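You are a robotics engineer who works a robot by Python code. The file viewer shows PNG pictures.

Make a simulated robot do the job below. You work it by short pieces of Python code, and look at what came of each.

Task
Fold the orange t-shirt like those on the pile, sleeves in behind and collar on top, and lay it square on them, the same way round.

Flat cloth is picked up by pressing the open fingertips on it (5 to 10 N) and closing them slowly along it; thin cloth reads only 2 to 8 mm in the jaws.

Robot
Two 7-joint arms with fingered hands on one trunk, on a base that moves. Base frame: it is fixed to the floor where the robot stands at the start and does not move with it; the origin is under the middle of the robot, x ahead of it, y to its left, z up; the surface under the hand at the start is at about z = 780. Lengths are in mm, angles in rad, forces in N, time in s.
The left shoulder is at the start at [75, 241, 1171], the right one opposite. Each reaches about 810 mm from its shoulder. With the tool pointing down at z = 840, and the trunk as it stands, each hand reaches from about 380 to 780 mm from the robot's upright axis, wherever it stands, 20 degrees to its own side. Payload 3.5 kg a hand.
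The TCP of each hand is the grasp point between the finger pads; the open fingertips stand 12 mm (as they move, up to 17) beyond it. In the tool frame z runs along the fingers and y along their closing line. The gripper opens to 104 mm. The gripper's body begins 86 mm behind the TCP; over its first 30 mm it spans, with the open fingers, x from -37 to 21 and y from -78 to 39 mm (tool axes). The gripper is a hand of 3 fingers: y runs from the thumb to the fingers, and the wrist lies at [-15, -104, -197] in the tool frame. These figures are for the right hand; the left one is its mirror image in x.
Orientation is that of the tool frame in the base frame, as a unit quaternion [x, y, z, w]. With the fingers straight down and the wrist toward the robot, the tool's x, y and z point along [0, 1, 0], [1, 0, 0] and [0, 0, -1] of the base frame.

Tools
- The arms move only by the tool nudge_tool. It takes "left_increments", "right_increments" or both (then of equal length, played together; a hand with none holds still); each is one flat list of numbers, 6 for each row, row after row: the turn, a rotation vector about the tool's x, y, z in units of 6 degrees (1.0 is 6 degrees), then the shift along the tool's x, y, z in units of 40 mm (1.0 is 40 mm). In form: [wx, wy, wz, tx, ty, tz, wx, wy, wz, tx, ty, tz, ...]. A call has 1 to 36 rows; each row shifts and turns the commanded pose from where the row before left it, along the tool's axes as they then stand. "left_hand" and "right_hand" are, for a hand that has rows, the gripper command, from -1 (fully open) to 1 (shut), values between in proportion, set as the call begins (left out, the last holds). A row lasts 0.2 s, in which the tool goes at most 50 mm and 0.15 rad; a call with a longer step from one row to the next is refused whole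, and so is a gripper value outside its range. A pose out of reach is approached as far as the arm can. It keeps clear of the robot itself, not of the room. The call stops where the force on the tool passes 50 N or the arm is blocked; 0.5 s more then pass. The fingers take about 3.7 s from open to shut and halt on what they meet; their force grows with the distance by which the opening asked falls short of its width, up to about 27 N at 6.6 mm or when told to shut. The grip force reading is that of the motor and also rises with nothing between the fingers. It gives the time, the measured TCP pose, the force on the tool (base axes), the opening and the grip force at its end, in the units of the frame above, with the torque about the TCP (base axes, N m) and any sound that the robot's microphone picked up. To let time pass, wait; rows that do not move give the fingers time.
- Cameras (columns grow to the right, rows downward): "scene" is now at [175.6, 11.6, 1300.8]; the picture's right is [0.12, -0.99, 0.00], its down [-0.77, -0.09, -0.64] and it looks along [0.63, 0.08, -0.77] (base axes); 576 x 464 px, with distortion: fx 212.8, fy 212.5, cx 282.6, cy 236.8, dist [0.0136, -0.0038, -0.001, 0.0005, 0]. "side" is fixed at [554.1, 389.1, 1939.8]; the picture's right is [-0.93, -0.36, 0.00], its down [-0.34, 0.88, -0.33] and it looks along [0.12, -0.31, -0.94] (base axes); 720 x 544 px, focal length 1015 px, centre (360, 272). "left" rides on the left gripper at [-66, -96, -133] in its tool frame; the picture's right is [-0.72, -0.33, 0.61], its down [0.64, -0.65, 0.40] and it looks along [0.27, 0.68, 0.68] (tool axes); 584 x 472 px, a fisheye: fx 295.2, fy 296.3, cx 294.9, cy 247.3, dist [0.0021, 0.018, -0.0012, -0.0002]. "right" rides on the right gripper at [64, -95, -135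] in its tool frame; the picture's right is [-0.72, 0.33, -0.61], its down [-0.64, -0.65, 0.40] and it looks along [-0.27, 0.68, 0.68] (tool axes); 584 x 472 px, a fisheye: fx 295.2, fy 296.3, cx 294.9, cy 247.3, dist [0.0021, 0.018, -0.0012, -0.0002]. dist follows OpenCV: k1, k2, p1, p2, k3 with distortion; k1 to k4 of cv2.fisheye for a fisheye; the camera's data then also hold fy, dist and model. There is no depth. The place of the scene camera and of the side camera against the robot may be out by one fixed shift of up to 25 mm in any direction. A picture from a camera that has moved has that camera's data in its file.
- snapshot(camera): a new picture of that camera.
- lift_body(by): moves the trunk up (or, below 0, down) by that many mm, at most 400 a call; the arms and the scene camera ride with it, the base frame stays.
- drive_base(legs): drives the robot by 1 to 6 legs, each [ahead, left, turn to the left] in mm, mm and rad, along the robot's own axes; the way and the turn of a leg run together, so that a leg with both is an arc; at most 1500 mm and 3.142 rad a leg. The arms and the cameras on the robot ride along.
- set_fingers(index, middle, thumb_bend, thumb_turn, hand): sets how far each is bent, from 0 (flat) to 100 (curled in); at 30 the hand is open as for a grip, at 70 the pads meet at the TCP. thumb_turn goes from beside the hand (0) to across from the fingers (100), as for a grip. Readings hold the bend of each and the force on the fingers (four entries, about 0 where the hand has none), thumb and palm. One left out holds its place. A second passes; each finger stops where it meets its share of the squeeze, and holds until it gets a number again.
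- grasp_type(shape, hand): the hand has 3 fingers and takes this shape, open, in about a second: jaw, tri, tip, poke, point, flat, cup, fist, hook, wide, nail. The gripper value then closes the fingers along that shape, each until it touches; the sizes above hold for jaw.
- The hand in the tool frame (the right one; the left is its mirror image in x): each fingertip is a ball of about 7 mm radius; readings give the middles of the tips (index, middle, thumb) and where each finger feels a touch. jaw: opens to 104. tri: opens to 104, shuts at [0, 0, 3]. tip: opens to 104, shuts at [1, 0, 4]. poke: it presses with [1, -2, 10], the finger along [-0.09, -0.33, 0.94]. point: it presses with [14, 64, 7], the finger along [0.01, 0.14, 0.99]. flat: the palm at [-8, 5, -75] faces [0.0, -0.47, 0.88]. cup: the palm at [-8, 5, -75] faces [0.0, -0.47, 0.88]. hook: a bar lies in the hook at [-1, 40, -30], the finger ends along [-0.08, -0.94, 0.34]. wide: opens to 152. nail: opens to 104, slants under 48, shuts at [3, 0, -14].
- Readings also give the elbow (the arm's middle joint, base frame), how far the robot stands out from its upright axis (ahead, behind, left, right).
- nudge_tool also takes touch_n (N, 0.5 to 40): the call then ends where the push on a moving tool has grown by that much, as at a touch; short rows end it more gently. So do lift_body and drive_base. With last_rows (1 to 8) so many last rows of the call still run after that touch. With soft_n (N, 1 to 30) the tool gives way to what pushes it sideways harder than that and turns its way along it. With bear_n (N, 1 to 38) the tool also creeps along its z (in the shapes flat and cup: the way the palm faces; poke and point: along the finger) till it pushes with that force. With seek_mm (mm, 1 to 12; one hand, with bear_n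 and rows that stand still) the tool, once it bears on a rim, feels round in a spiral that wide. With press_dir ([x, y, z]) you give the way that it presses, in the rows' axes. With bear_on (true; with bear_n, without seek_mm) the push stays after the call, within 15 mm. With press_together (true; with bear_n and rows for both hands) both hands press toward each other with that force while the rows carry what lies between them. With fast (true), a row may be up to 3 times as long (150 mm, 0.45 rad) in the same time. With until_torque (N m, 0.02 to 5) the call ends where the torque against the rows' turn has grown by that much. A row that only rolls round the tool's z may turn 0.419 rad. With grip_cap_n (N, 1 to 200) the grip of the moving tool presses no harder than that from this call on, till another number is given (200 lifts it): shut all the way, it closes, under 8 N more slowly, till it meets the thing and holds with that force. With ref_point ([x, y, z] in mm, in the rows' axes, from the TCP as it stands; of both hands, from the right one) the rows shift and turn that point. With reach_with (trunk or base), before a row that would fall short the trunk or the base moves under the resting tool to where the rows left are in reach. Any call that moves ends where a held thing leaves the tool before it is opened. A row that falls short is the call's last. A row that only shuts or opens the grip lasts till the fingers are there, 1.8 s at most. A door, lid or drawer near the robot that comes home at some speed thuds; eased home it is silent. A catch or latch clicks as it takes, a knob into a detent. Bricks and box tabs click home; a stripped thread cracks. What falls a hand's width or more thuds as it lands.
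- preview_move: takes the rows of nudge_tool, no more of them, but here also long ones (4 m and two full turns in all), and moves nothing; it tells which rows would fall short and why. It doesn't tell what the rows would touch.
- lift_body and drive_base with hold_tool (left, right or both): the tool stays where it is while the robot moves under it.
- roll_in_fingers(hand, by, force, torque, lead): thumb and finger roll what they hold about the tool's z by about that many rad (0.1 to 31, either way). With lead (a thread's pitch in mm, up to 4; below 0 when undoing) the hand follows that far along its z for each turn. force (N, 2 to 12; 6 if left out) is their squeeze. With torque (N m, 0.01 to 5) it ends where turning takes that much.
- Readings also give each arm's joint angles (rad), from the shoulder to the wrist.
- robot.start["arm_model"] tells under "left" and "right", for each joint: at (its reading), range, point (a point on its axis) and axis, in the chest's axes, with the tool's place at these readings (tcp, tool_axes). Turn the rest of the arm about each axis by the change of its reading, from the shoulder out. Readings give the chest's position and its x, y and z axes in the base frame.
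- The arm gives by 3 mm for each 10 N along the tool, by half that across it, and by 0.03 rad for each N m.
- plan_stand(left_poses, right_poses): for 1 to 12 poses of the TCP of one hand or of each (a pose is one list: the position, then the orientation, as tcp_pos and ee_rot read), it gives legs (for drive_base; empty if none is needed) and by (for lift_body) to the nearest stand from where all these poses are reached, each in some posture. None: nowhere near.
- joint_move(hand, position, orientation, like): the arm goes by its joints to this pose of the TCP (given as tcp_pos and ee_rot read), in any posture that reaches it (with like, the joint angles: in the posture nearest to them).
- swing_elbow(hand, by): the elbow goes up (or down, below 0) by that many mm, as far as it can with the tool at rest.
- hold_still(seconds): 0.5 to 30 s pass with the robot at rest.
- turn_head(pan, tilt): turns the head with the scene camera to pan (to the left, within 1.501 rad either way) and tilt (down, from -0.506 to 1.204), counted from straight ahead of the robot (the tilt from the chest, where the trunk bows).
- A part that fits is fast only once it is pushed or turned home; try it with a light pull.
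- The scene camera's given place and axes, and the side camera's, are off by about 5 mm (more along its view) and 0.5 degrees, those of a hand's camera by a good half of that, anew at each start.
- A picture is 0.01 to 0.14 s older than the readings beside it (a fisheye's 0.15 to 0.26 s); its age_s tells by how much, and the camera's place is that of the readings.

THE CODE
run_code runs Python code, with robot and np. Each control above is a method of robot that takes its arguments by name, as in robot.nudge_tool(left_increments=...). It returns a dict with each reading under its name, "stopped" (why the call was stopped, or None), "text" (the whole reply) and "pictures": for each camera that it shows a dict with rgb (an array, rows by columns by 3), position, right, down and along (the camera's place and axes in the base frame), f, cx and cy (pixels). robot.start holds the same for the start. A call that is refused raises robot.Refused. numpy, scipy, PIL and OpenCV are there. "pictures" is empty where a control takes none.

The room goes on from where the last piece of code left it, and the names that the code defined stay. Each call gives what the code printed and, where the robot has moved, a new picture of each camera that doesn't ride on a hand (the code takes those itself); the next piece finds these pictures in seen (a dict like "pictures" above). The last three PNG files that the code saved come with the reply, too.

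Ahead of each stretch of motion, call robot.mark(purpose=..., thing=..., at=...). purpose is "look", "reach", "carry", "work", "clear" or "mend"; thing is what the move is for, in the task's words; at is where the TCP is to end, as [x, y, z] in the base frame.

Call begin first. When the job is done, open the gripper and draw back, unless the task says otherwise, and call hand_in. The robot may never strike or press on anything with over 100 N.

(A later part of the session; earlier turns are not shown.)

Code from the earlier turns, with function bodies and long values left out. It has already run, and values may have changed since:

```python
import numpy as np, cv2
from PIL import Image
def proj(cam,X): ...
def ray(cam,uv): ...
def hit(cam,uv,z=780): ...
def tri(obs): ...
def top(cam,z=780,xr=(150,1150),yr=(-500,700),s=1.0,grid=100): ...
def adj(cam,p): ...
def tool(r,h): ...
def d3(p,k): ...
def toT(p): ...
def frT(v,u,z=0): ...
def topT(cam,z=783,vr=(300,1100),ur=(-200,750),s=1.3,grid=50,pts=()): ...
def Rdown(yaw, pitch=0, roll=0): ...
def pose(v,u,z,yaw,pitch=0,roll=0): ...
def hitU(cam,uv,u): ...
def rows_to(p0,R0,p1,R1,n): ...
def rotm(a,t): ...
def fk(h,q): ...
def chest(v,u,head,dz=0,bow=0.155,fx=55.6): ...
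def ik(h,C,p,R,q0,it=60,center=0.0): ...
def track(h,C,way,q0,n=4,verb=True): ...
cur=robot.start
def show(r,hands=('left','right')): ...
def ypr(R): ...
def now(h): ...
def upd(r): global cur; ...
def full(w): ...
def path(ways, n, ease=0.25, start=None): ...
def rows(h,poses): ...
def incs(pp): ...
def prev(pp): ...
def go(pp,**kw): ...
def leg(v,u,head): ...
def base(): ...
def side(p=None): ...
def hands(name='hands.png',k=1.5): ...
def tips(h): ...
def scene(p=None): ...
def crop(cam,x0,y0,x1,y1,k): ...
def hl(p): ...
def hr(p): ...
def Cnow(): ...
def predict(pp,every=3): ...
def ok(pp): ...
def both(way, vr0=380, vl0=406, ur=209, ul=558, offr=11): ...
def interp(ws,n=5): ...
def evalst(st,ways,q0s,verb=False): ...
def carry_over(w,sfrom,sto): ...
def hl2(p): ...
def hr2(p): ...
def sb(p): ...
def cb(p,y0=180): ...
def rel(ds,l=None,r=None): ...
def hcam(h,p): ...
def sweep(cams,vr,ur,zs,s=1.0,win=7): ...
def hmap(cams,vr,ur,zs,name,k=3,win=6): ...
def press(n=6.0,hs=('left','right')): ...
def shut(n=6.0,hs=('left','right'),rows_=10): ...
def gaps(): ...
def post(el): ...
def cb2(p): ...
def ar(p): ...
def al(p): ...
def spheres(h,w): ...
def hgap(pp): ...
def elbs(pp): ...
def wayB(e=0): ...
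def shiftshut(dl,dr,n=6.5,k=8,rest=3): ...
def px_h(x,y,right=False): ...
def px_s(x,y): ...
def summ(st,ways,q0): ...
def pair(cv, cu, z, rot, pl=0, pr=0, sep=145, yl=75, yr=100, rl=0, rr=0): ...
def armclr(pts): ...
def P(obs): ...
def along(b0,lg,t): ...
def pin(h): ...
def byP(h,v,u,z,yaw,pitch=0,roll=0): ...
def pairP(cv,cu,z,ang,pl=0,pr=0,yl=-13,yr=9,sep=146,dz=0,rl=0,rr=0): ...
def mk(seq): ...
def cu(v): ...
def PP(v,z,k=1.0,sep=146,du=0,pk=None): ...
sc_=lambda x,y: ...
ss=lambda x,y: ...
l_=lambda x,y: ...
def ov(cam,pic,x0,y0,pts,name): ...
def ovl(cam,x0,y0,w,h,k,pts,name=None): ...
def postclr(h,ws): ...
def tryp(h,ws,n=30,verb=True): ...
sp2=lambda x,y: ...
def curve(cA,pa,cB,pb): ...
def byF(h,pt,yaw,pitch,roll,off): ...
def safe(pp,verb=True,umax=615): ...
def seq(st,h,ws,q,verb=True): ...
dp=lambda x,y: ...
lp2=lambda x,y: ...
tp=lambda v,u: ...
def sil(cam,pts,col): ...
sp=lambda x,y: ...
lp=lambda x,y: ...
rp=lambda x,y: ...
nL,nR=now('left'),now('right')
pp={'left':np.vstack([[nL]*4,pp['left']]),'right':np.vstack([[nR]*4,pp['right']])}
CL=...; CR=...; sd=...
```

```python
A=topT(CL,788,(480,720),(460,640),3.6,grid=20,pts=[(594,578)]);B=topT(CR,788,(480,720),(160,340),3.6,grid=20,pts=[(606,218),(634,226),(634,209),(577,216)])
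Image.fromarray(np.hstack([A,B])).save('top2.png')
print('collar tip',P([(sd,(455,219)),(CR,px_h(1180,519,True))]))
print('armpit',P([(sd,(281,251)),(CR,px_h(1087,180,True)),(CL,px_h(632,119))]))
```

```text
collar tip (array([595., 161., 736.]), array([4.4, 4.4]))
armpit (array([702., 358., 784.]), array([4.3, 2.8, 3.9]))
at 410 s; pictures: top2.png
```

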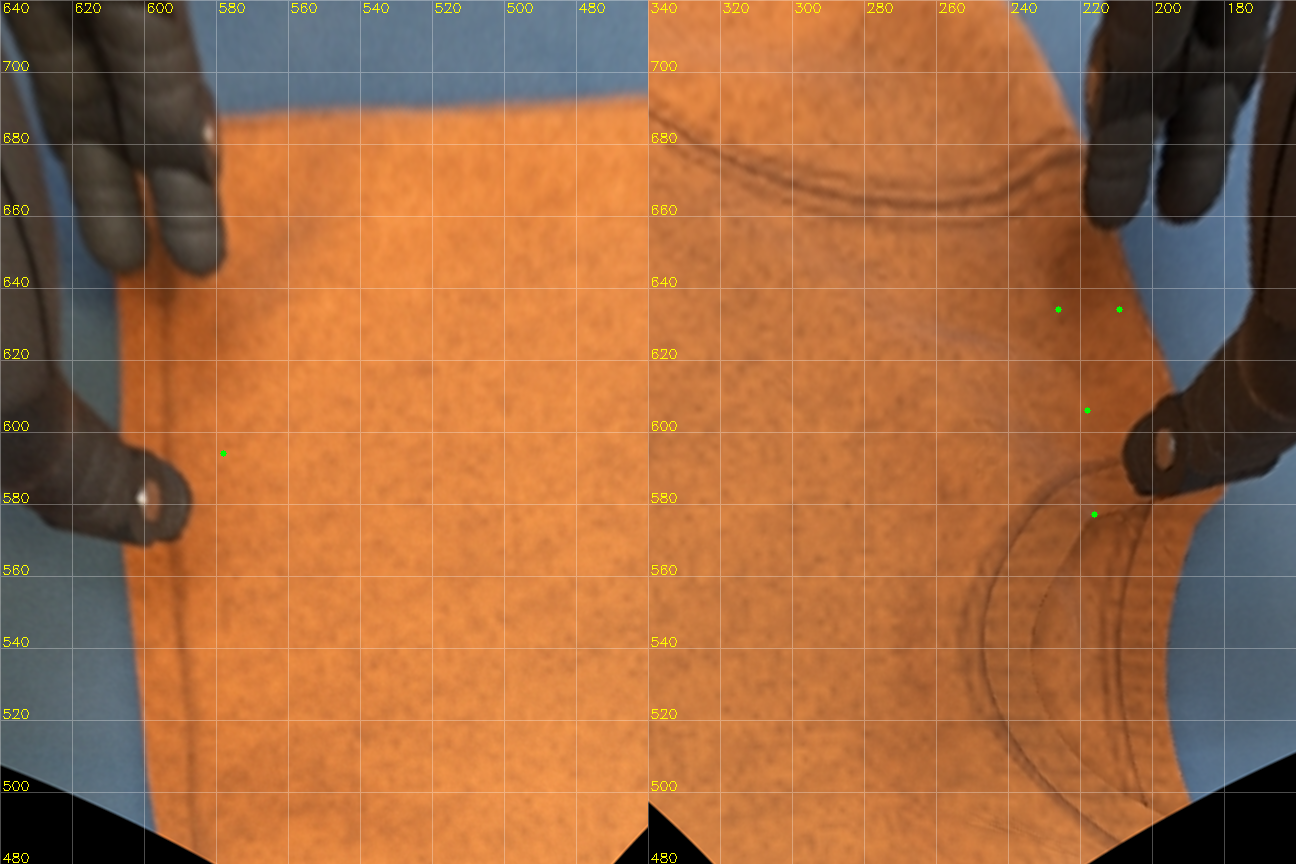

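```python
pp=path({'left':[(596,578,795,-3,0,0)],'right':[(608,221,795,2,0,0)]},6)
if safe(pp):
    r=go(pp)
    press(6.5);shut(6.5)
    a,b=hands(k=1.4)
```

```text
left ik 0 maxu 598 handu 648 armpost 666 handpost 647 minz 992 elb [ 229.  575. 1086.] [ 1.12  1.11 -1.29  1.32  1.41 -0.6  -0.05]
right ik 0 maxu 202 handu 308 armpost 151 handpost 312 minz 992 elb [ 501.  -66. 1072.] [ 1.41 -0.1  -1.8   1.3   0.65 -1.39  1.77]
hgap 185 reach True => safe True
t 411.3 stopped None
  left [595.6 578.4 795.5] ypr [-2.7  0.1  0.1] F [0.2, -0.2, 0.1] w 41.8 gf 0.0 elb [ 229.  575. 1086.] q [ 1.12  1.1  -1.29  1.32  1.4  -0.6  -0.04]
  right [608.5 221.3 794.9] ypr [2.1 0.1 0.1] F [-1.4, 0.2, 0.9] w 42.5 gf 0.1 elb [ 489.  -73. 1041.] q [ 1.28 -0.08 -1.63  1.3   0.5  -1.46  1.66]
t 412.6 stopped None
  left [596.1 577.9 793.3] ypr [-2.6  0.2  0.1] F [-0.8, 0.5, 6.0] w 42.2 gf 0.0 elb [ 231.  574. 1085.] q [ 1.11  1.1  -1.29  1.31  1.4  -0.59 -0.05]
  right [608.7 221.1 793.9] ypr [2.1 0.2 0.1] F [-1.2, -0.6, 6.9] w 41.1 gf 0.1 elb [ 489.  -73. 1040.] q [ 1.28 -0.08 -1.63  1.29  0.49 -1.46  1.66]
t 417.0 stopped None
  left [596.1 578.1 793.6] ypr [-2.6  0.2  0.3] F [0.6, 0.7, 5.2] w 0.0 gf 26.8 elb [ 231.  574. 1085.] q [ 1.11  1.1  -1.29  1.31  1.4  -0.59 -0.04]
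  right [608.2 221.3 792.9] ypr [2.2 0.1 0.2] F [-1.6, 0.4, 6.9] w 0.0 gf 26.7 elb [ 488.  -72. 1040.] q [ 1.27 -0.08 -1.63  1.29  0.49 -1.46  1.65]
  left [[-6.8, 1.1, 3.8], [9.0, -1.5, 3.7], [-0.8, -13.9, 3.2]] gaps [2.2 1.8]
  right [[5.4, -1.9, 3.6], [-11.1, -1.1, 3.4], [0.0, -15.6, 1.1]] gaps [0.9 4.4]
at 417 s; pictures: scene, side, hands.png
```

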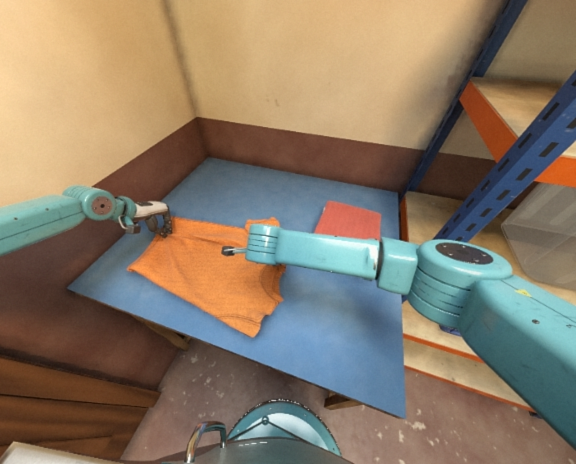

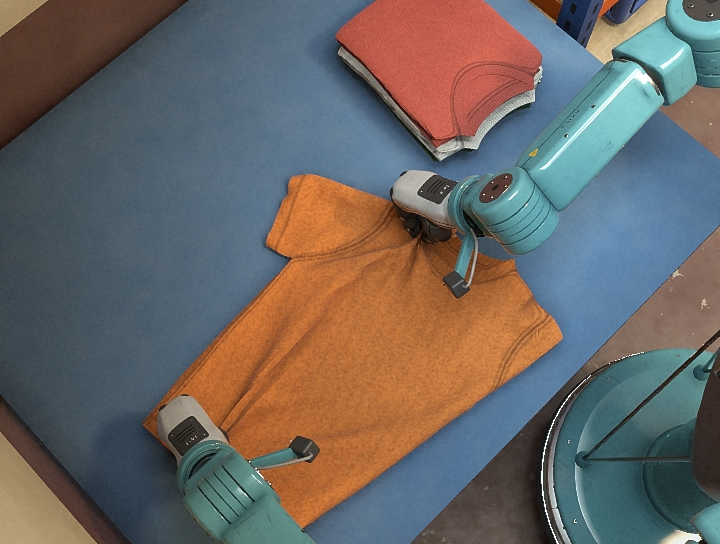

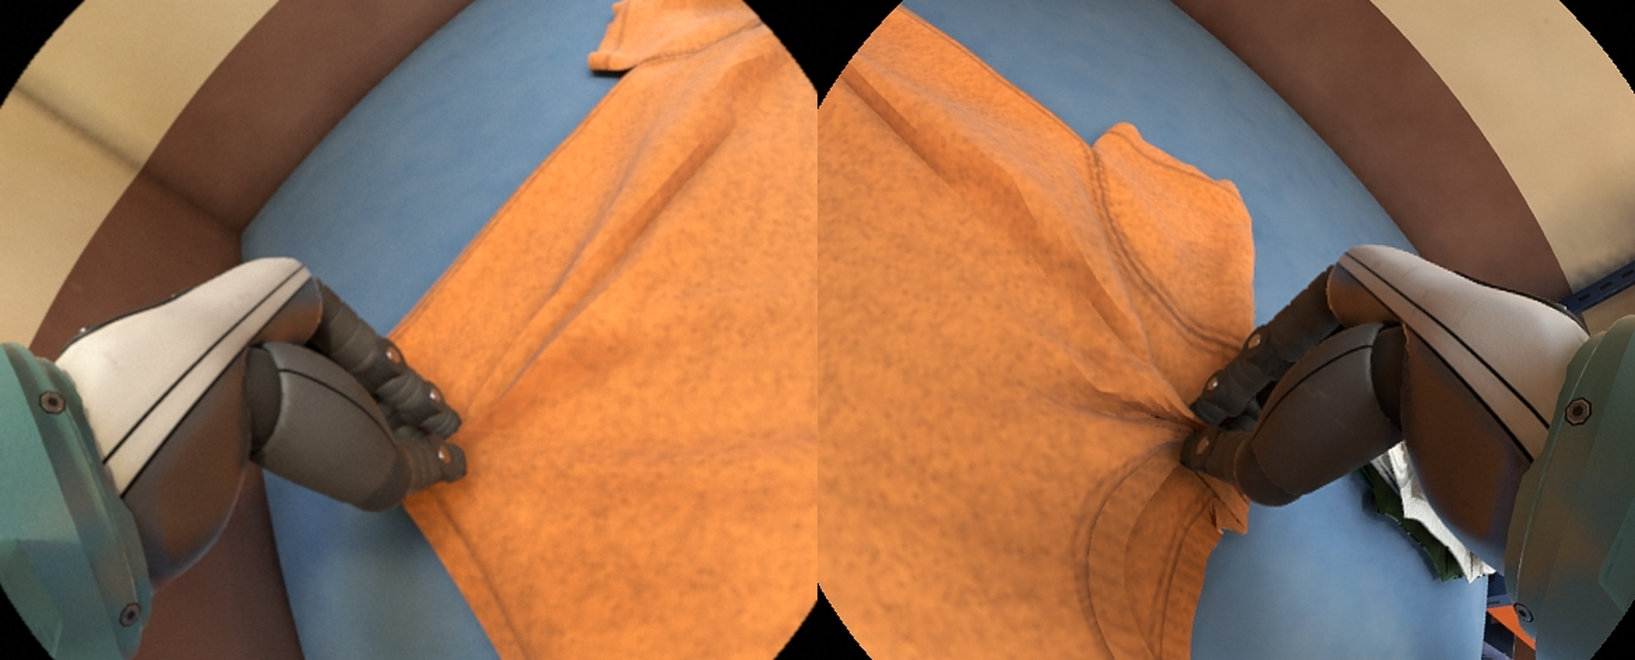

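```python
for vt,zt,yr,pt in ((390,1100,20,-12),(400,1100,25,-15),(410,1090,25,-15)):
    pp=path({'left':[(575,579,835,-2,-3,0),(480,580,945,0,-8,0),(vt+15,580,zt-55,0,pt,0),(vt,580,zt,0,pt,0)],
             'right':[(585,220,835,4,-3,0),(485,220,945,12,-8,0),(vt+15,220,zt-55,yr,pt,0),(vt,220,zt,yr,pt,0)]},22)
    prev(pp);s_=safe(pp)
    if s_: break
predict(pp,5)
```

```text
left_increments max step 21.2 mm 1.0 deg
right_increments max step 21.9 mm 2.0 deg
every row is in reach
left ik 0 maxu 599 handu 647 armpost 666 handpost 646 minz 996 elb [  77.  591. 1191.] [ 1.53  1.69 -0.9   1.92  1.73 -1.57  0.09]
right ik 0 maxu 201 handu 307 armpost 156 handpost 316 minz 995 elb [ 494.  -33. 1232.] [ 1.9  -0.22 -1.2   1.82  1.39 -1.98  1.8 ]
hgap 184 reach True => safe True
l [567. 579. 848.  -2.  -4.   0.] e0 elb [ 203.  588. 1115.] u range 322 590 q4,6,7 [ 1.5  -0.78  0.06]
l [497. 580. 925.  -0.  -7.   0.] e0 elb [ 139.  599. 1157.] u range 316 599 q4,6,7 [ 1.79 -0.98  0.14]
l [ 429.  580. 1005.    0.  -11.    0.] e0 elb [  86.  594. 1185.] u range 325 595 q4,6,7 [ 1.94 -1.23  0.1 ]
l [ 393.  580. 1086.    0.  -12.    0.] e0 elb [  74.  591. 1192.] u range 325 595 q4,6,7 [ 1.94 -1.52  0.09]
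l [ 390.  580. 1100.    0.  -12.    0.] e0 elb [  77.  591. 1191.] u range 323 596 q4,6,7 [ 1.92 -1.57  0.09]
r [576. 220. 848.   5.  -4.   0.] e0 elb [ 500.  -82. 1060.] u range -82 127 q4,6,7 [ 1.49 -1.61  1.62]
r [503. 220. 925.  10.  -7.   0.] e0 elb [ 506.  -74. 1086.] u range -75 118 q4,6,7 [ 1.75 -1.85  1.65]
r [ 430.  220. 1005.   18.  -11.    0.] e0 elb [ 506.  -47. 1137.] u range -61 102 q4,6,7 [ 1.87 -1.98  1.72]
r [ 393.  220. 1086.   20.  -12.    0.] e0 elb [ 497.  -33. 1219.] u range -70 109 q4,6,7 [ 1.84 -1.98  1.8 ]
r [ 390.  220. 1100.   20.  -12.    0.] e0 elb [ 494.  -33. 1232.] u range -73 112 q4,6,7 [ 1.82 -1.98  1.8 ]
at 417 s; pictures: scene, side
```

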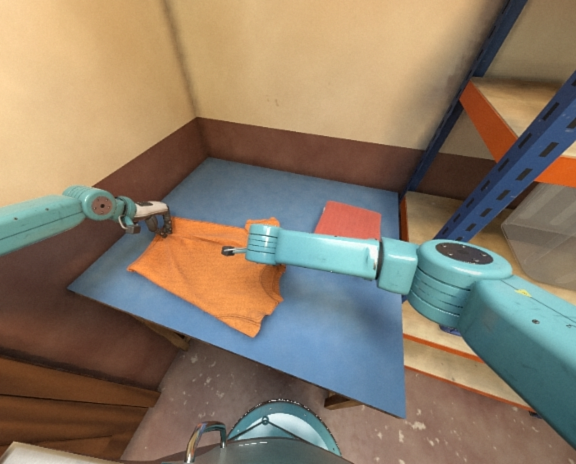

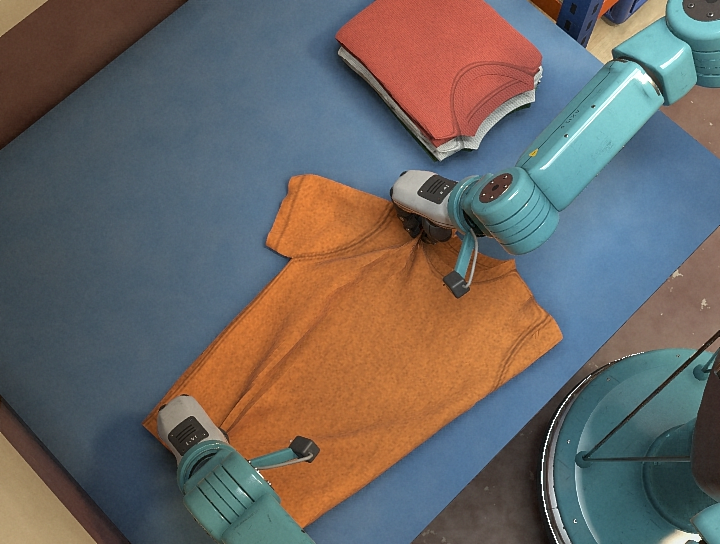

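```python
def maxq(pp,h,j):
    q=np.array(cur[h+'_joint angles']);C=Cnow();o=[]
    for w in pp[h]:
        q,e,er,pts=ik(h,C,frT(*w[:3]),Rdown(*w[3:]),q);o.append(q[j])
    return round(min(o),2),round(max(o),2)
for vt,zt,yl,pt in ((390,1100,0,-25),(390,1100,-15,-25),(400,1100,-15,-30),(395,1100,-30,-20)):
    pp=path({'left':[(575,579,835,-2,-5,0),(480,580,945,yl*.6,pt*.7,0),(vt+15,580,zt-55,yl,pt,0),(vt,580,zt,yl,pt,0)],
             'right':[(585,220,835,4,-3,1),(485,220,945,12,-10,6),(vt+15,220,zt-55,20,-15,12),(vt,220,zt,20,-15,12)]},22)
    print(vt,yl,pt,maxq(pp,'left',1),maxq(pp,'right',5));s_=safe(pp)
```

```text
390 0 -25 (np.float64(1.11), np.float64(1.52)) (np.float64(-1.98), np.float64(-1.47))
left ik 0 maxu 599 handu 647 armpost 666 handpost 646 minz 996 elb [ 135.  599. 1184.] [ 1.67  1.49 -1.    1.78  1.66 -1.87  0.12]
right ik 0 maxu 201 handu 307 armpost 149 handpost 316 minz 995 elb [ 509.  -50. 1184.] [ 1.72 -0.15 -1.08  1.94  1.29 -1.98  1.87]
hgap 184 reach True => safe True
390 -15 -25 (np.float64(1.11), np.float64(1.5)) (np.float64(-1.98), np.float64(-1.47))
left ik 0 maxu 601 handu 651 armpost 666 handpost 646 minz 996 elb [ 140.  599. 1184.] [ 1.67  1.47 -1.    1.76  1.7  -1.87 -0.13]
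right ik 0 maxu 201 handu 307 armpost 149 handpost 316 minz 995 elb [ 509.  -50. 1184.] [ 1.72 -0.15 -1.08  1.94  1.29 -1.98  1.87]
hgap 184 reach True => safe True
400 -15 -30 (np.float64(1.11), np.float64(1.41)) (np.float64(-1.98), np.float64(-1.47))
left ik 0 maxu 600 handu 650 armpost 666 handpost 646 minz 996 elb [ 168.  598. 1185.] [ 1.72  1.38 -1.05  1.69  1.66 -1.96 -0.11]
right ik 0 maxu 201 handu 307 armpost 149 handpost 316 minz 995 elb [ 511.  -54. 1180.] [ 1.71 -0.14 -1.08  1.92  1.27 -1.98  1.83]
hgap 184 reach True => safe True
395 -30 -20 (np.float64(1.11), np.float64(1.53)) (np.float64(-1.98), np.float64(-1.47))
left ik 0 maxu 611 handu 661 armpost 666 handpost 646 minz 996 elb [ 132.  599. 1184.] [ 1.64  1.5  -0.97  1.75  1.79 -1.81 -0.4 ]
right ik 0 maxu 201 handu 307 armpost 149 handpost 316 minz 995 elb [ 510.  -52. 1182.] [ 1.72 -0.15 -1.08  1.93  1.28 -1.98  1.85]
hgap 184 reach True => safe True
at 417 s; pictures: scene, side
```

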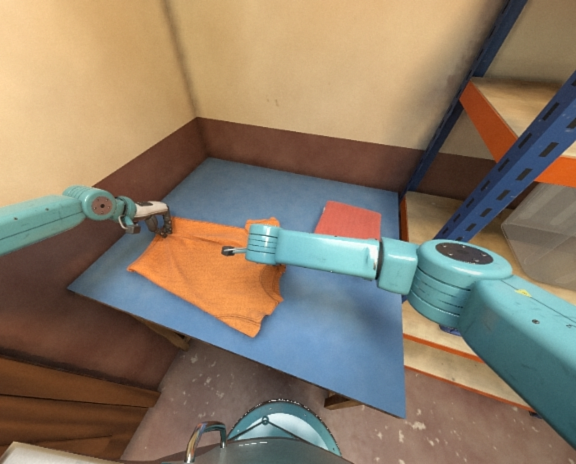

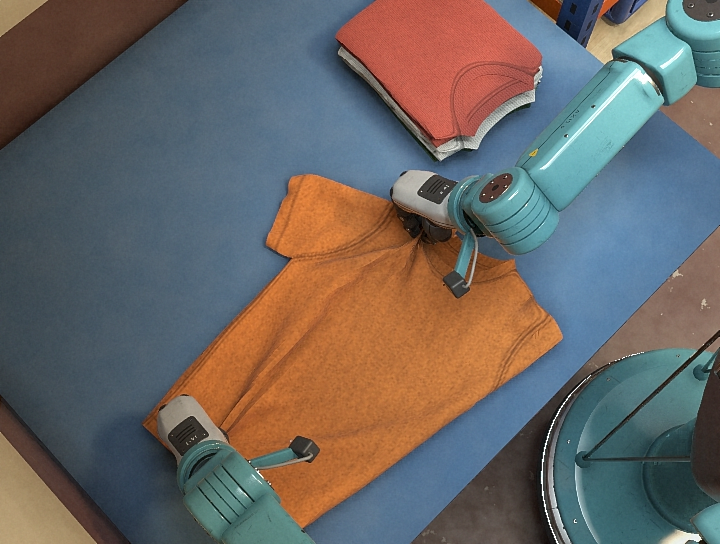

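```python
vt,zt,yl,pt=398,1098,-3,-25
pp=path({'left':[(575,579,835,-2,-5,0),(485,580,945,yl*.6,pt*.75,0),(vt+15,580,zt-55,yl,pt,0),(vt,580,zt,yl,pt,0)],
         'right':[(585,220,835,4,-3,1),(488,220,945,12,-10,5),(vt+15,220,zt-55,20,-14,10),(vt,220,zt,20,-14,10)]},22)
print(maxq(pp,'left',1))
if safe(pp):
    robot.mark(purpose='work',thing='orange t-shirt',at=[float(x) for x in frT(vt,220,zt)])
    r=go(pp);gaps()
    a,b=hands(k=1.4);CL,CR=hcam('left',a),hcam('right',b)
```

```text
(np.float64(1.11), np.float64(1.49))
left ik 0 maxu 599 handu 647 armpost 666 handpost 646 minz 996 elb [ 143.  599. 1184.] [ 1.68  1.46 -1.02  1.76  1.65 -1.86  0.07]
right ik 0 maxu 201 handu 307 armpost 149 handpost 316 minz 995 elb [ 509.  -51. 1188.] [ 1.74 -0.15 -1.1   1.92  1.28 -1.98  1.83]
hgap 184 reach True => safe True
t 422.0 stopped None
  left [ 399.5  581.7 1094.9] ypr [ -3.2 -25.3  -0.2] F [-1.9, -0.2, -1.0] w 0.0 gf 27.1 elb [ 145.  600. 1182.] q [ 1.65  1.46 -0.98  1.76  1.65 -1.87  0.06]
  right [ 398.8  222.  1095.2] ypr [ 19.8 -14.3   9.9] F [-0.3, -0.1, -1.4] w 0.0 gf 26.4 elb [ 500.  -86. 1288.] q [ 2.11 -0.03 -1.39  1.91  1.57 -1.56  1.9 ]
  left [[-6.8, 1.1, 3.8], [9.0, -1.5, 3.7], [-0.8, -13.9, 3.2]] gaps [2.2 1.8]
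  right [[6.3, -0.3, 3.4], [-11.7, -0.3, 4.2], [1.3, -14.4, 2.6]] gaps [1.  5.2]
at 422 s; pictures: scene, side, hands.png
```

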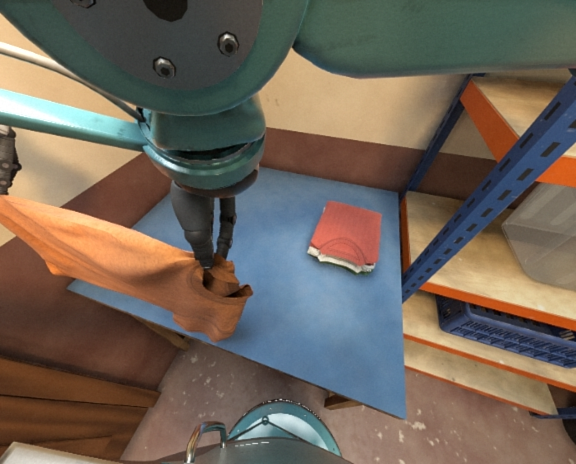

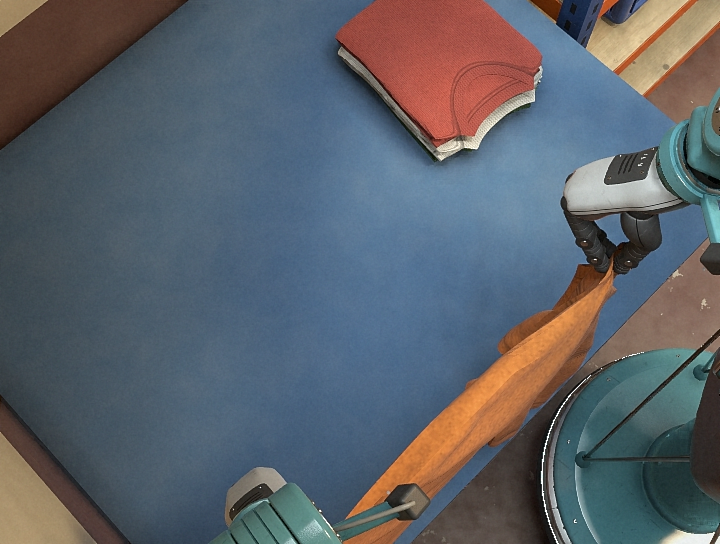

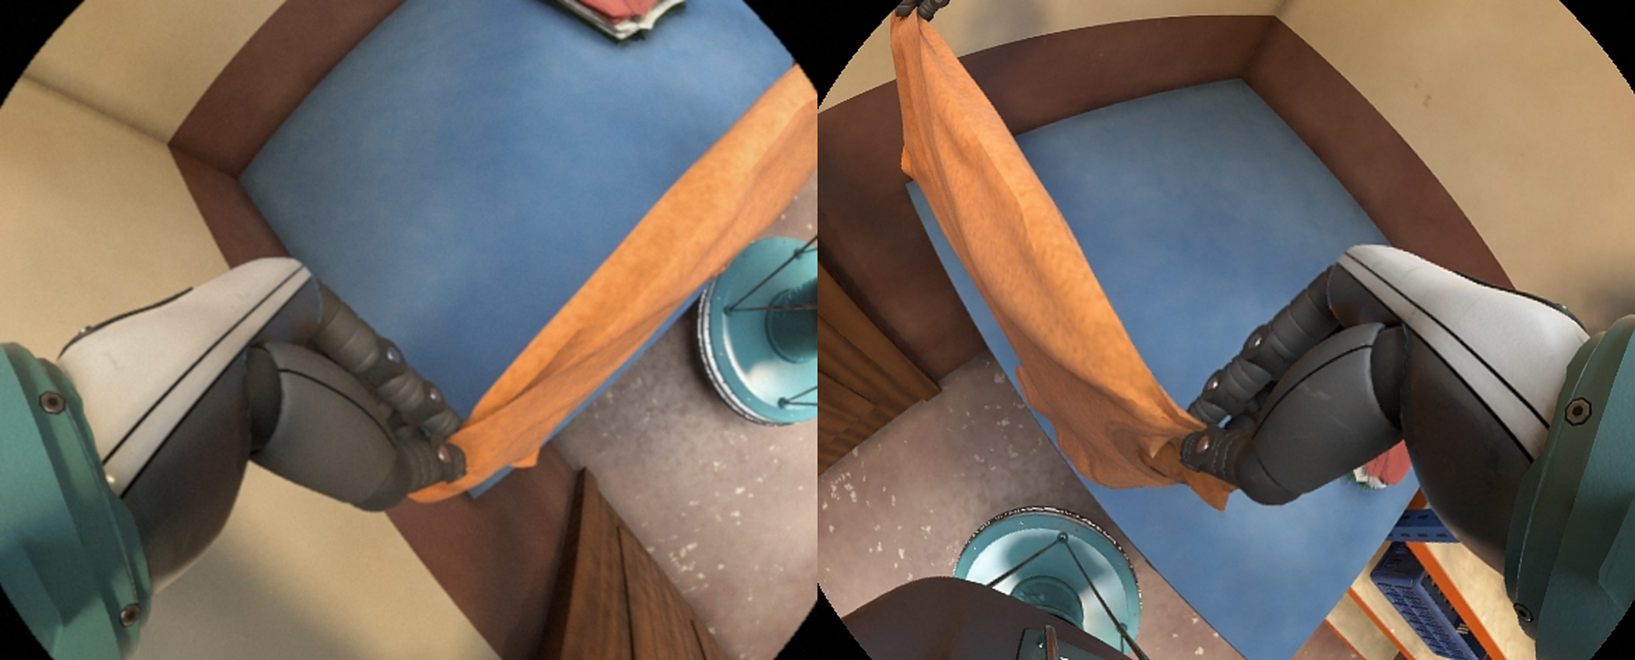

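```python
for ve,ptl in ((660,-18),(660,-13),(655,-10)):
    pp=path({'left':[(438,580,1045,-2,-22,0),(500,580,962,-1,-18,0),(580,580,878,0,-16,0),(ve,580,806,0,ptl,0)],
             'right':[(438,220,1045,16,-14,7),(500,220,962,10,-15,3),(580,220,878,4,-18,0),(ve,220,806,2,-20,0)]},26)
    s_=safe(pp);print(maxq(pp,'left',3),maxq(pp,'right',3))
    if s_ and maxq(pp,'left',3)[0]>0.35: break
else: s_=False
if s_:
    robot.mark(purpose='work',thing='orange t-shirt',at=[float(x) for x in frT(ve,220,806)])
    r=go(pp);gaps()
    sd=side();a,b=hands(k=1.4);CL,CR=hcam('left',a),hcam('right',b)
    Image.fromarray(topT(sd,788,(300,760),(120,680),1.9,grid=50)).save('top.png')
```

```text
left ik 0 maxu 600 handu 648 armpost 649 handpost 626 minz 1026 elb [ 378.  472. 1090.] [ 1.39  0.52 -1.21  0.37  1.42 -1.06 -0.42]
right ik 0 maxu 204 handu 309 armpost 141 handpost 290 minz 1027 elb [ 491.  -26. 1106.] [ 1.53 -0.24 -1.85  0.69  1.33 -1.15  1.2 ]
hgap 180 reach True => safe True
(np.float64(0.37), np.float64(1.76)) (np.float64(0.69), np.float64(1.91))
t 431.3 stopped None
  left [659.9 578.7 806.6] ypr [ -0.2 -17.9  -0.2] F [-2.0, -0.2, 0.1] w 0.0 gf 26.8 elb [ 376.  474. 1090.] q [ 1.39  0.53 -1.22  0.39  1.43 -1.06 -0.41]
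  right [660.1 219.1 805.6] ypr [  1.9 -19.7  -0.1] F [-1.0, 0.1, 0.5] w 0.0 gf 27.2 elb [ 488.  -31. 1088.] q [ 1.44 -0.22 -1.61  0.69  1.09 -1.24  1.17]
  left [[-6.8, 1.1, 3.8], [9.6, -0.4, 4.5], [-0.8, -13.9, 3.2]] gaps [2.2 3.1]
  right [[6.3, -0.3, 3.4], [-11.7, -0.3, 4.2], [-0.1, -15.2, 1.8]] gaps [2.3 5. ]
at 432 s; pictures: scene, side, hands.png, top.png
```

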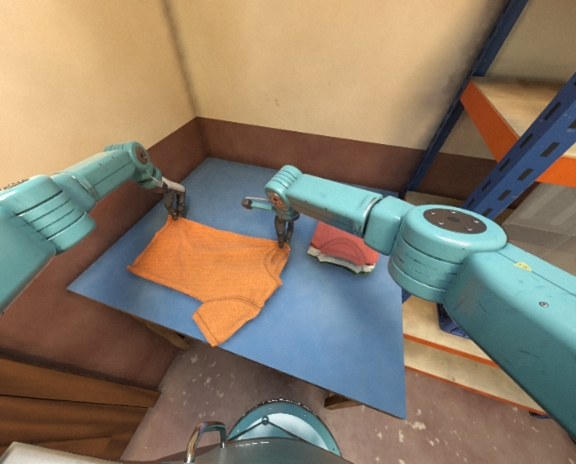

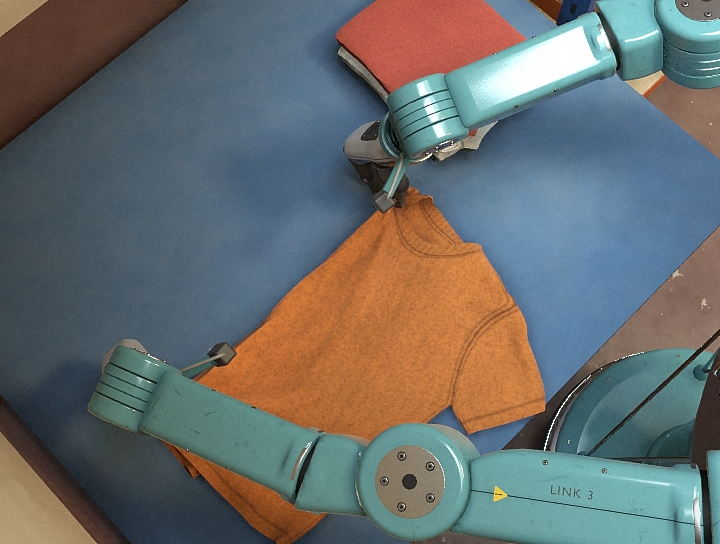

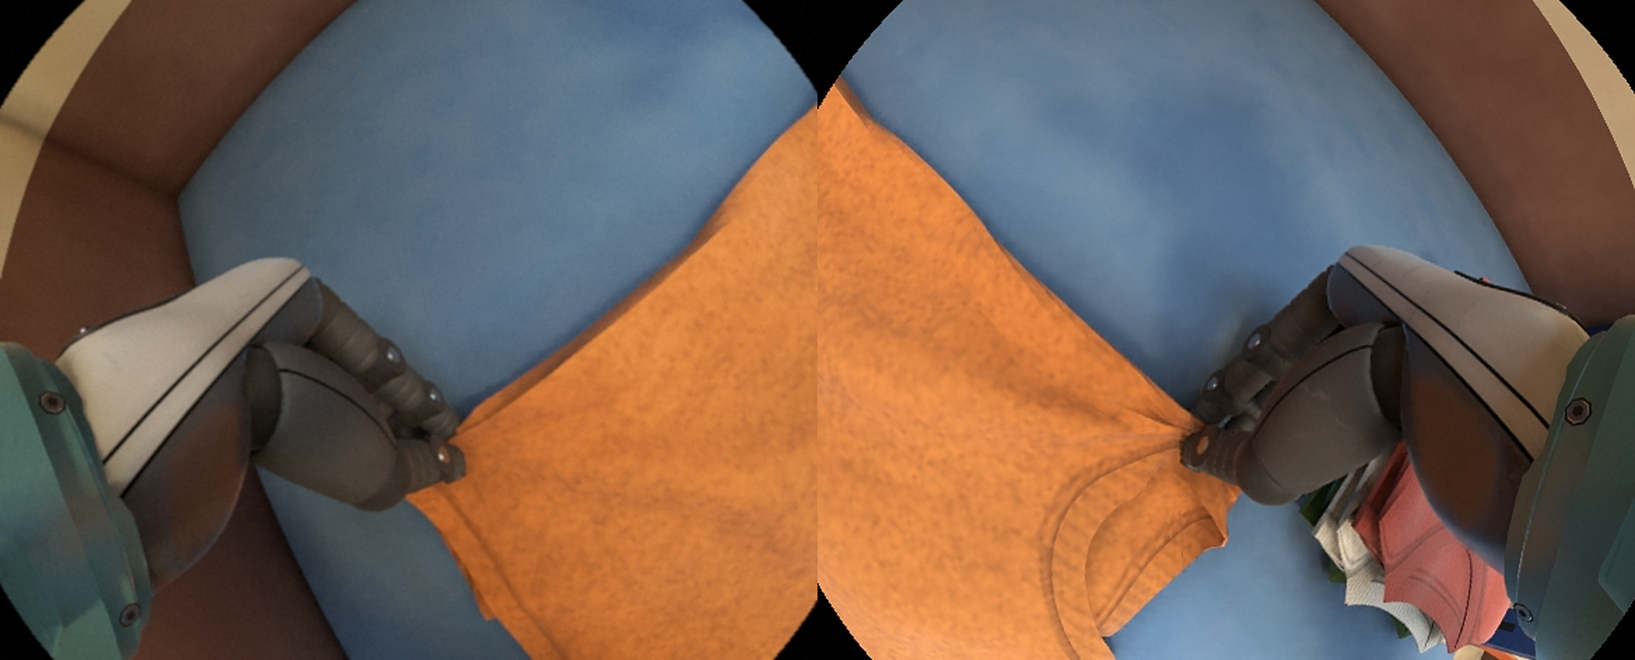

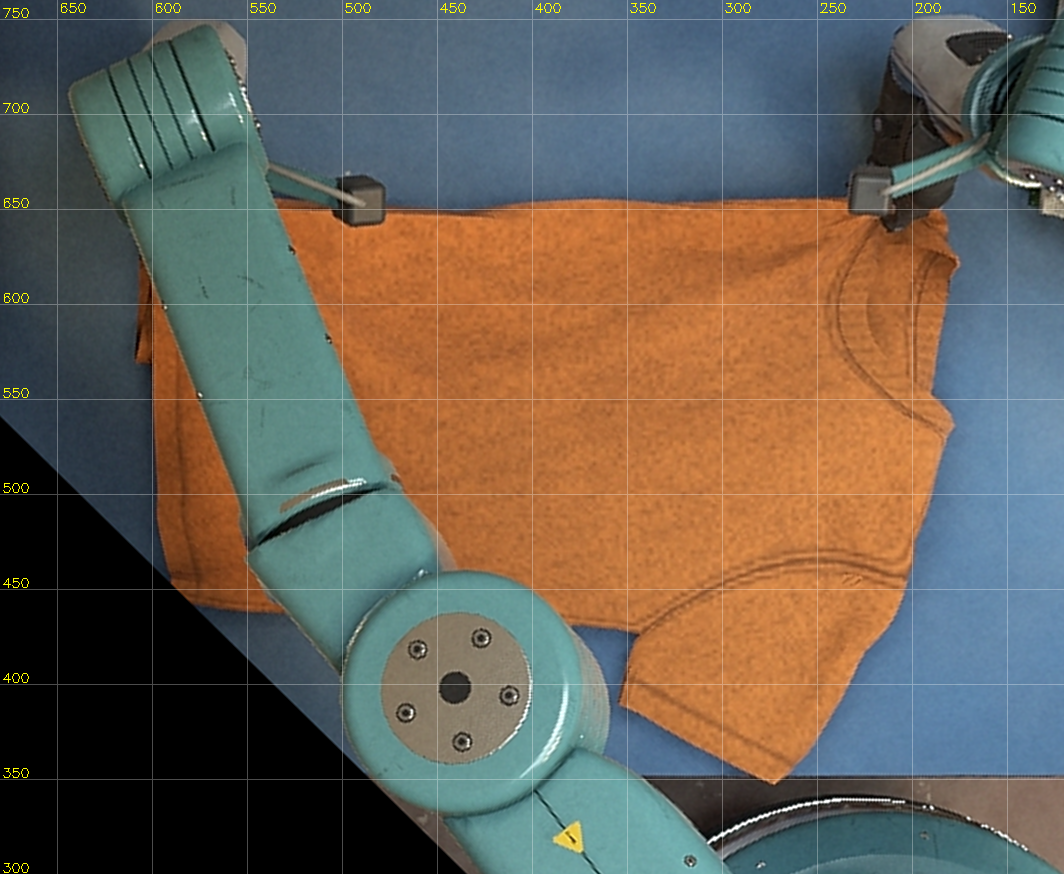

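```python
nL,nR=now('left'),now('right')
pp=path({'left':[(664,579,835,0,-15,0),(600,577,865,1,-7,0),(522,574,838,2,0,0)],
         'right':[(666,218,835,2,-17,0),(595,216,865,8,-8,0),(510,217,838,6,0,0)]},14)
pp={'left':np.vstack([[nL]*4,pp['left']]),'right':np.vstack([[nR]*4,pp['right']])}
prev(pp);print(maxq(pp,'left',1))
if safe(pp):
    robot.mark(purpose='reach',thing='orange t-shirt',at=[float(x) for x in frT(510,217,795)])
    r=go(pp,left_hand=0.2,right_hand=0.2);gaps()
    sd=side();sc=scene();a,b=hands(k=1.4);CL,CR=hcam('left',a),hcam('right',b)
    Image.fromarray(topT(sd,790,(320,720),(140,660),2.2,grid=20,pts=[(510,217),(522,574)])).save('top.png')
    A=topT(CL,788,(400,700),(420,640),3.2,grid=20,pts=[(522,574)]);B=topT(CR,788,(400,700),(160,380),3.2,grid=20,pts=[(510,217)])
    Image.fromarray(np.hstack([A,B])).save('top2.png')
```

```text
left_increments max step 19.4 mm 1.9 deg
right_increments max step 21.3 mm 2.9 deg
every row is in reach
(np.float64(0.53), np.float64(1.4))
left ik 0 maxu 597 handu 645 armpost 651 handpost 625 minz 1026 elb [ 154.  597. 1130.] [ 1.05  1.4  -1.26  1.73  1.21 -0.61  0.31]
right ik 0 maxu 203 handu 309 armpost 140 handpost 287 minz 1026 elb [ 506.  -64. 1093.] [ 1.49 -0.1  -1.82  1.7   0.7  -1.64  1.97]
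hgap 180 reach True => safe True
t 440.3 stopped None
  left [521.8 574.3 837.7] ypr [1.9 0.  0.3] F [0.5, 0.0, -0.3] w 42.8 gf 0.0 elb [ 153.  597. 1129.] q [ 1.05  1.4  -1.25  1.74  1.2  -0.61  0.32]
  right [510.9 217.  839.4] ypr [ 5.8 -0.3  0.2] F [0.5, 0.1, 0.6] w 43.2 gf 0.1 elb [ 492.  -77. 1045.] q [ 1.3  -0.07 -1.64  1.7   0.52 -1.75  1.8 ]
  left [[-6.8, 28.6, 3.6], [11.4, 27.4, 2.9], [-0.7, -29.2, 3.0]] gaps [44.1 43.9]
  right [[6.2, 28.0, 3.4], [-10.7, 27.4, 3.8], [-0.3, -28.9, 2.7]] gaps [43.3 43.3]
at 440 s; pictures: scene, side, hands.png, top.png, top2.png
```

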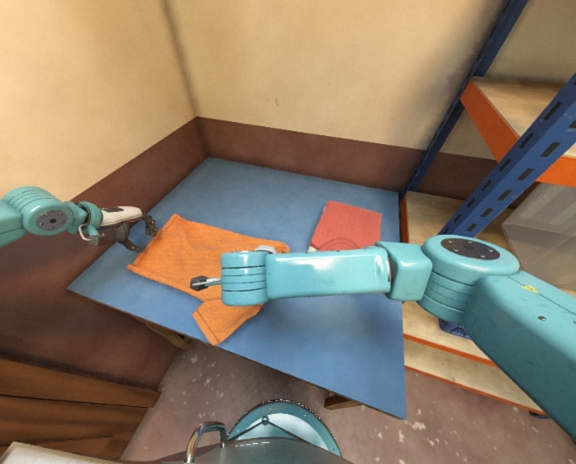

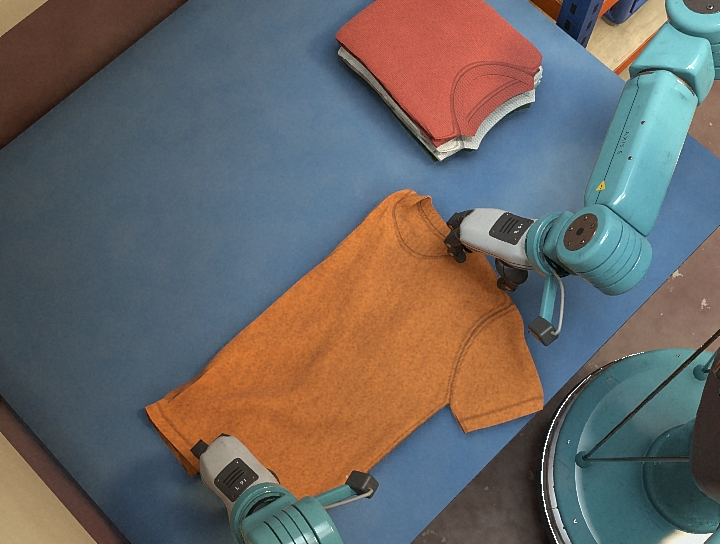

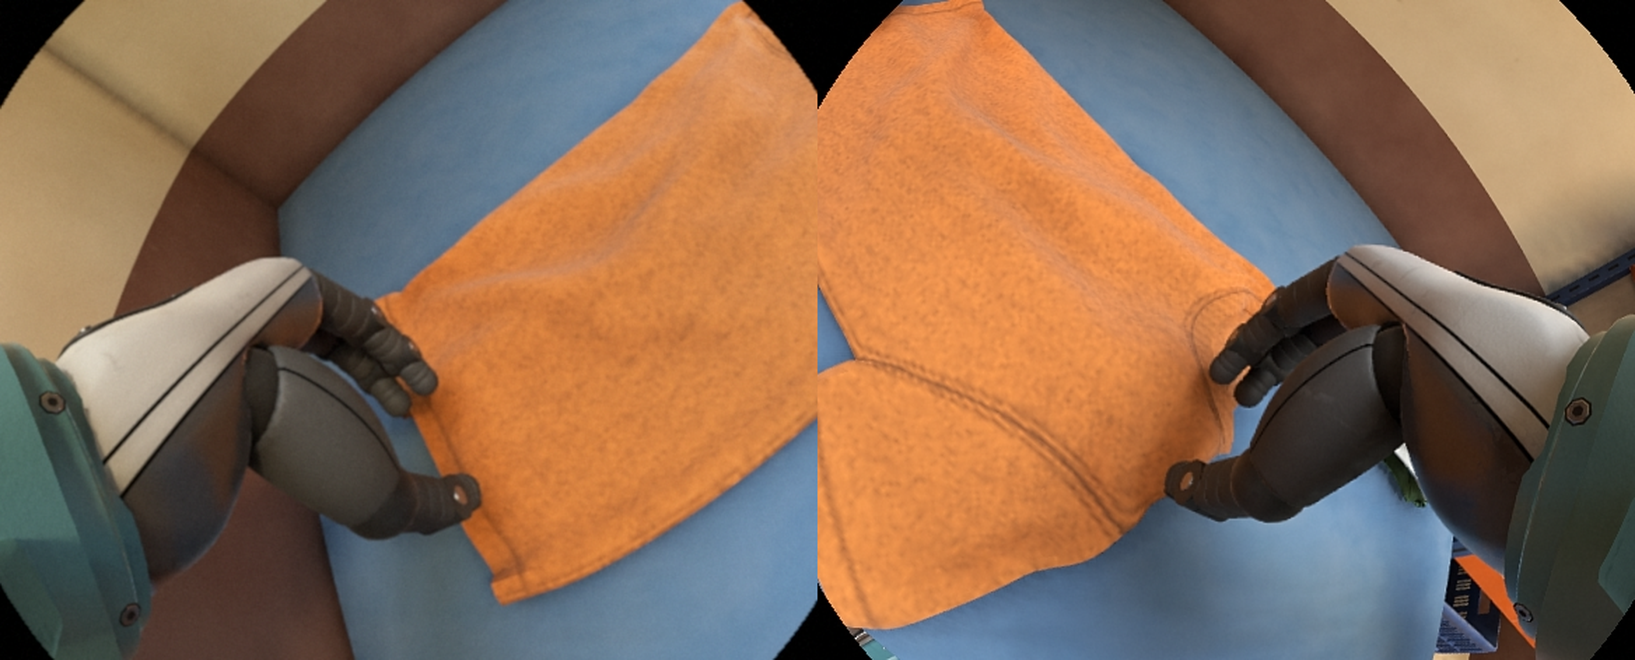

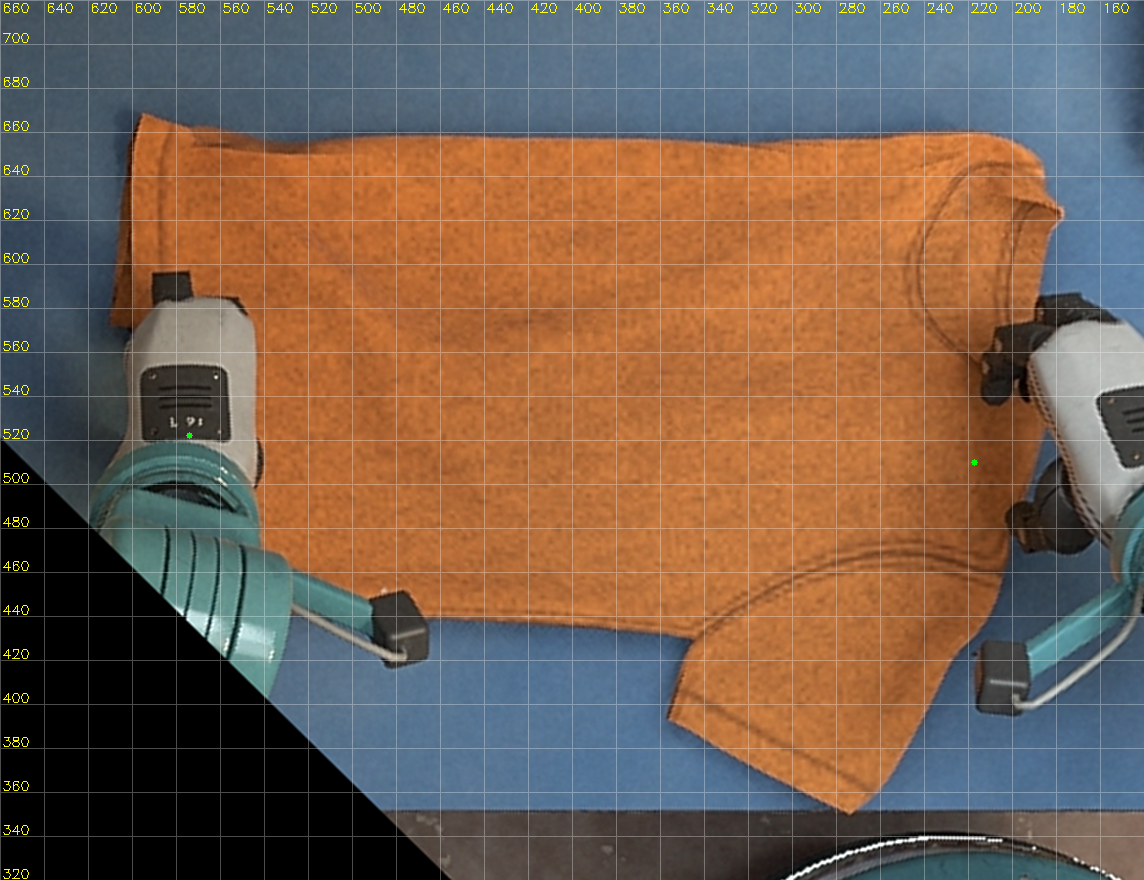

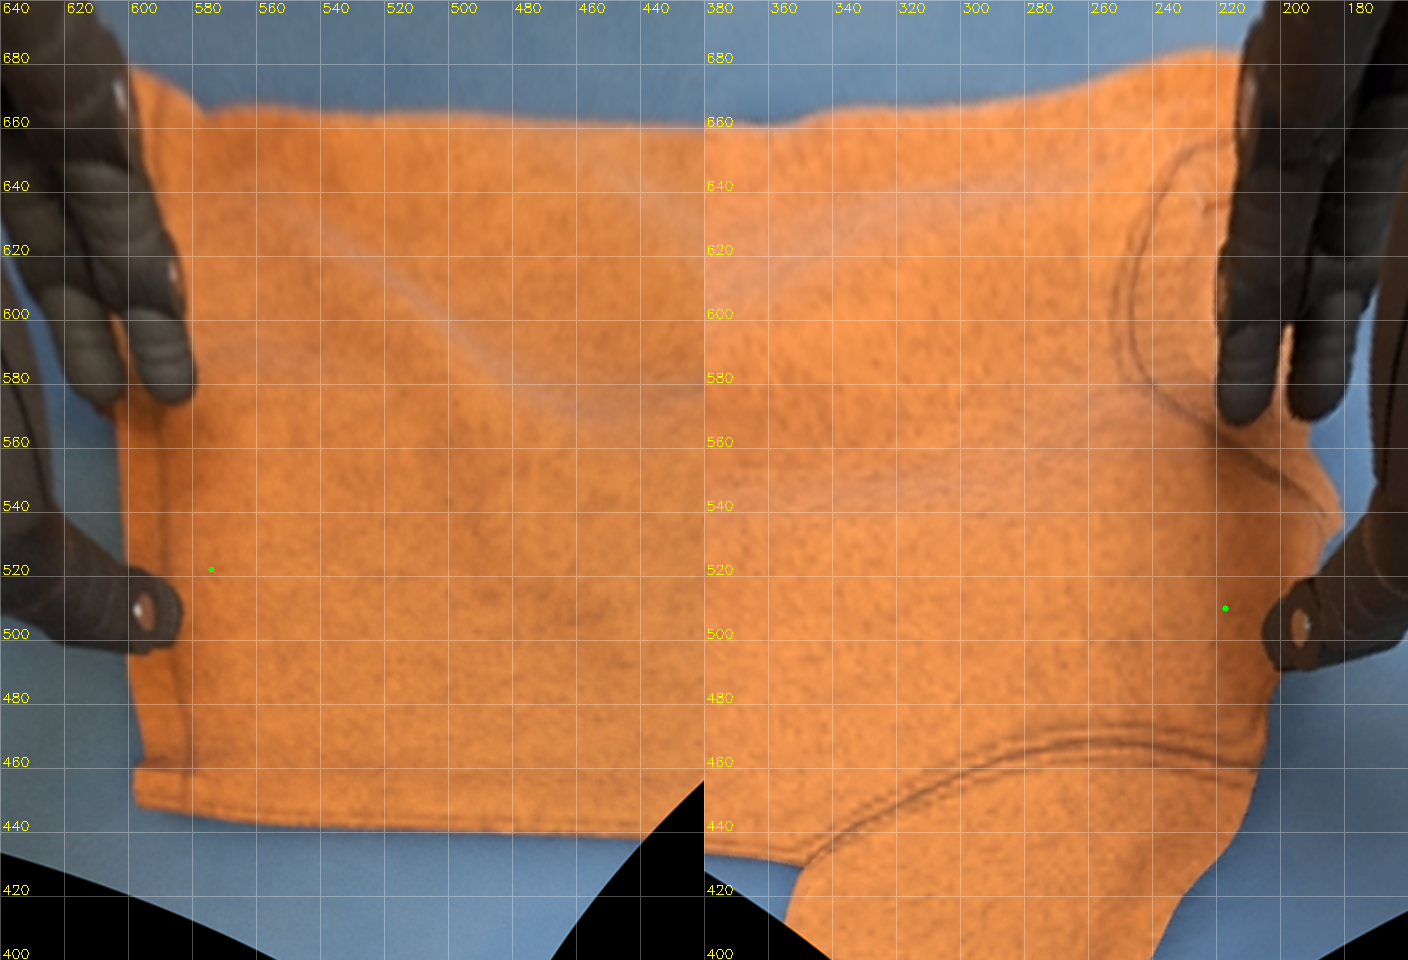

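```python
pp=path({'left':[(506,576,795,1,0,0)],'right':[(511,214,795,2,0,0)]},6)
print(maxq(pp,'left',1))
if safe(pp):
    r=go(pp)
    press(6.5);shut(6.5)
    a,b=hands(k=1.4)
    sd=side();Image.fromarray(topT(sd,790,(320,720),(140,660),2.2,grid=20)).save('top.png')
```

```text
(np.float64(1.39), np.float64(1.4))
left ik 0 maxu 597 handu 639 armpost 666 handpost 656 minz 992 elb [ 153.  596. 1120.] [ 0.97  1.39 -1.31  1.69  1.17 -0.48  0.31]
right ik 0 maxu 195 handu 301 armpost 170 handpost 336 minz 992 elb [ 480.  -73. 1024.] [ 1.22 -0.09 -1.71  1.6   0.45 -1.71  1.87]
hgap 182 reach True => safe True
t 442.0 stopped None
  left [505.9 575.9 794.2] ypr [ 0.9  0.1 -0.3] F [0.0, 0.0, 0.7] w 42.8 gf 0.0 elb [ 153.  596. 1120.] q [ 0.96  1.39 -1.3   1.69  1.18 -0.48  0.3 ]
  right [511.2 214.4 795.1] ypr [ 2.3  0.  -0.2] F [-0.1, 0.4, 0.7] w 43.2 gf 0.0 elb [ 474.  -75. 1013.] q [ 1.18 -0.08 -1.66  1.6   0.4  -1.73  1.82]
t 443.2 stopped None
  left [506.9 575.8 793.2] ypr [ 1.1  0.3 -0.2] F [-0.7, 0.2, 6.7] w 42.5 gf 0.0 elb [ 154.  595. 1118.] q [ 0.96  1.38 -1.3   1.68  1.17 -0.47  0.3 ]
  right [511.2 214.7 793.6] ypr [2.3 0.2 0. ] F [-0.9, 0.0, 9.2] w 42.5 gf 0.0 elb [ 473.  -75. 1012.] q [ 1.18 -0.08 -1.66  1.59  0.39 -1.72  1.82]
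t 447.6 stopped None
  left [505.6 576.  793.8] ypr [ 1.1  0.2 -0.1] F [-1.8, 0.5, 7.2] w 0.0 gf 27.0 elb [ 153.  596. 1119.] q [ 0.96  1.39 -1.3   1.68  1.18 -0.48  0.3 ]
  right [510.  214.3 794.1] ypr [ 2.3  0.  -0.2] F [-1.9, 0.1, 6.3] w 0.0 gf 27.0 elb [ 473.  -75. 1012.] q [ 1.17 -0.08 -1.66  1.59  0.4  -1.73  1.81]
  left [[-6.9, 1.2, 4.4], [9.3, 1.1, 3.6], [0.2, -10.7, 3.9]] gaps [-0.1  0.9]
  right [[6.5, 0.7, 3.2], [-10.4, 0.1, 3.8], [-0.6, -15.9, 3.0]] gaps [4.1 4.8]
at 448 s; pictures: scene, side, hands.png, top.png
```

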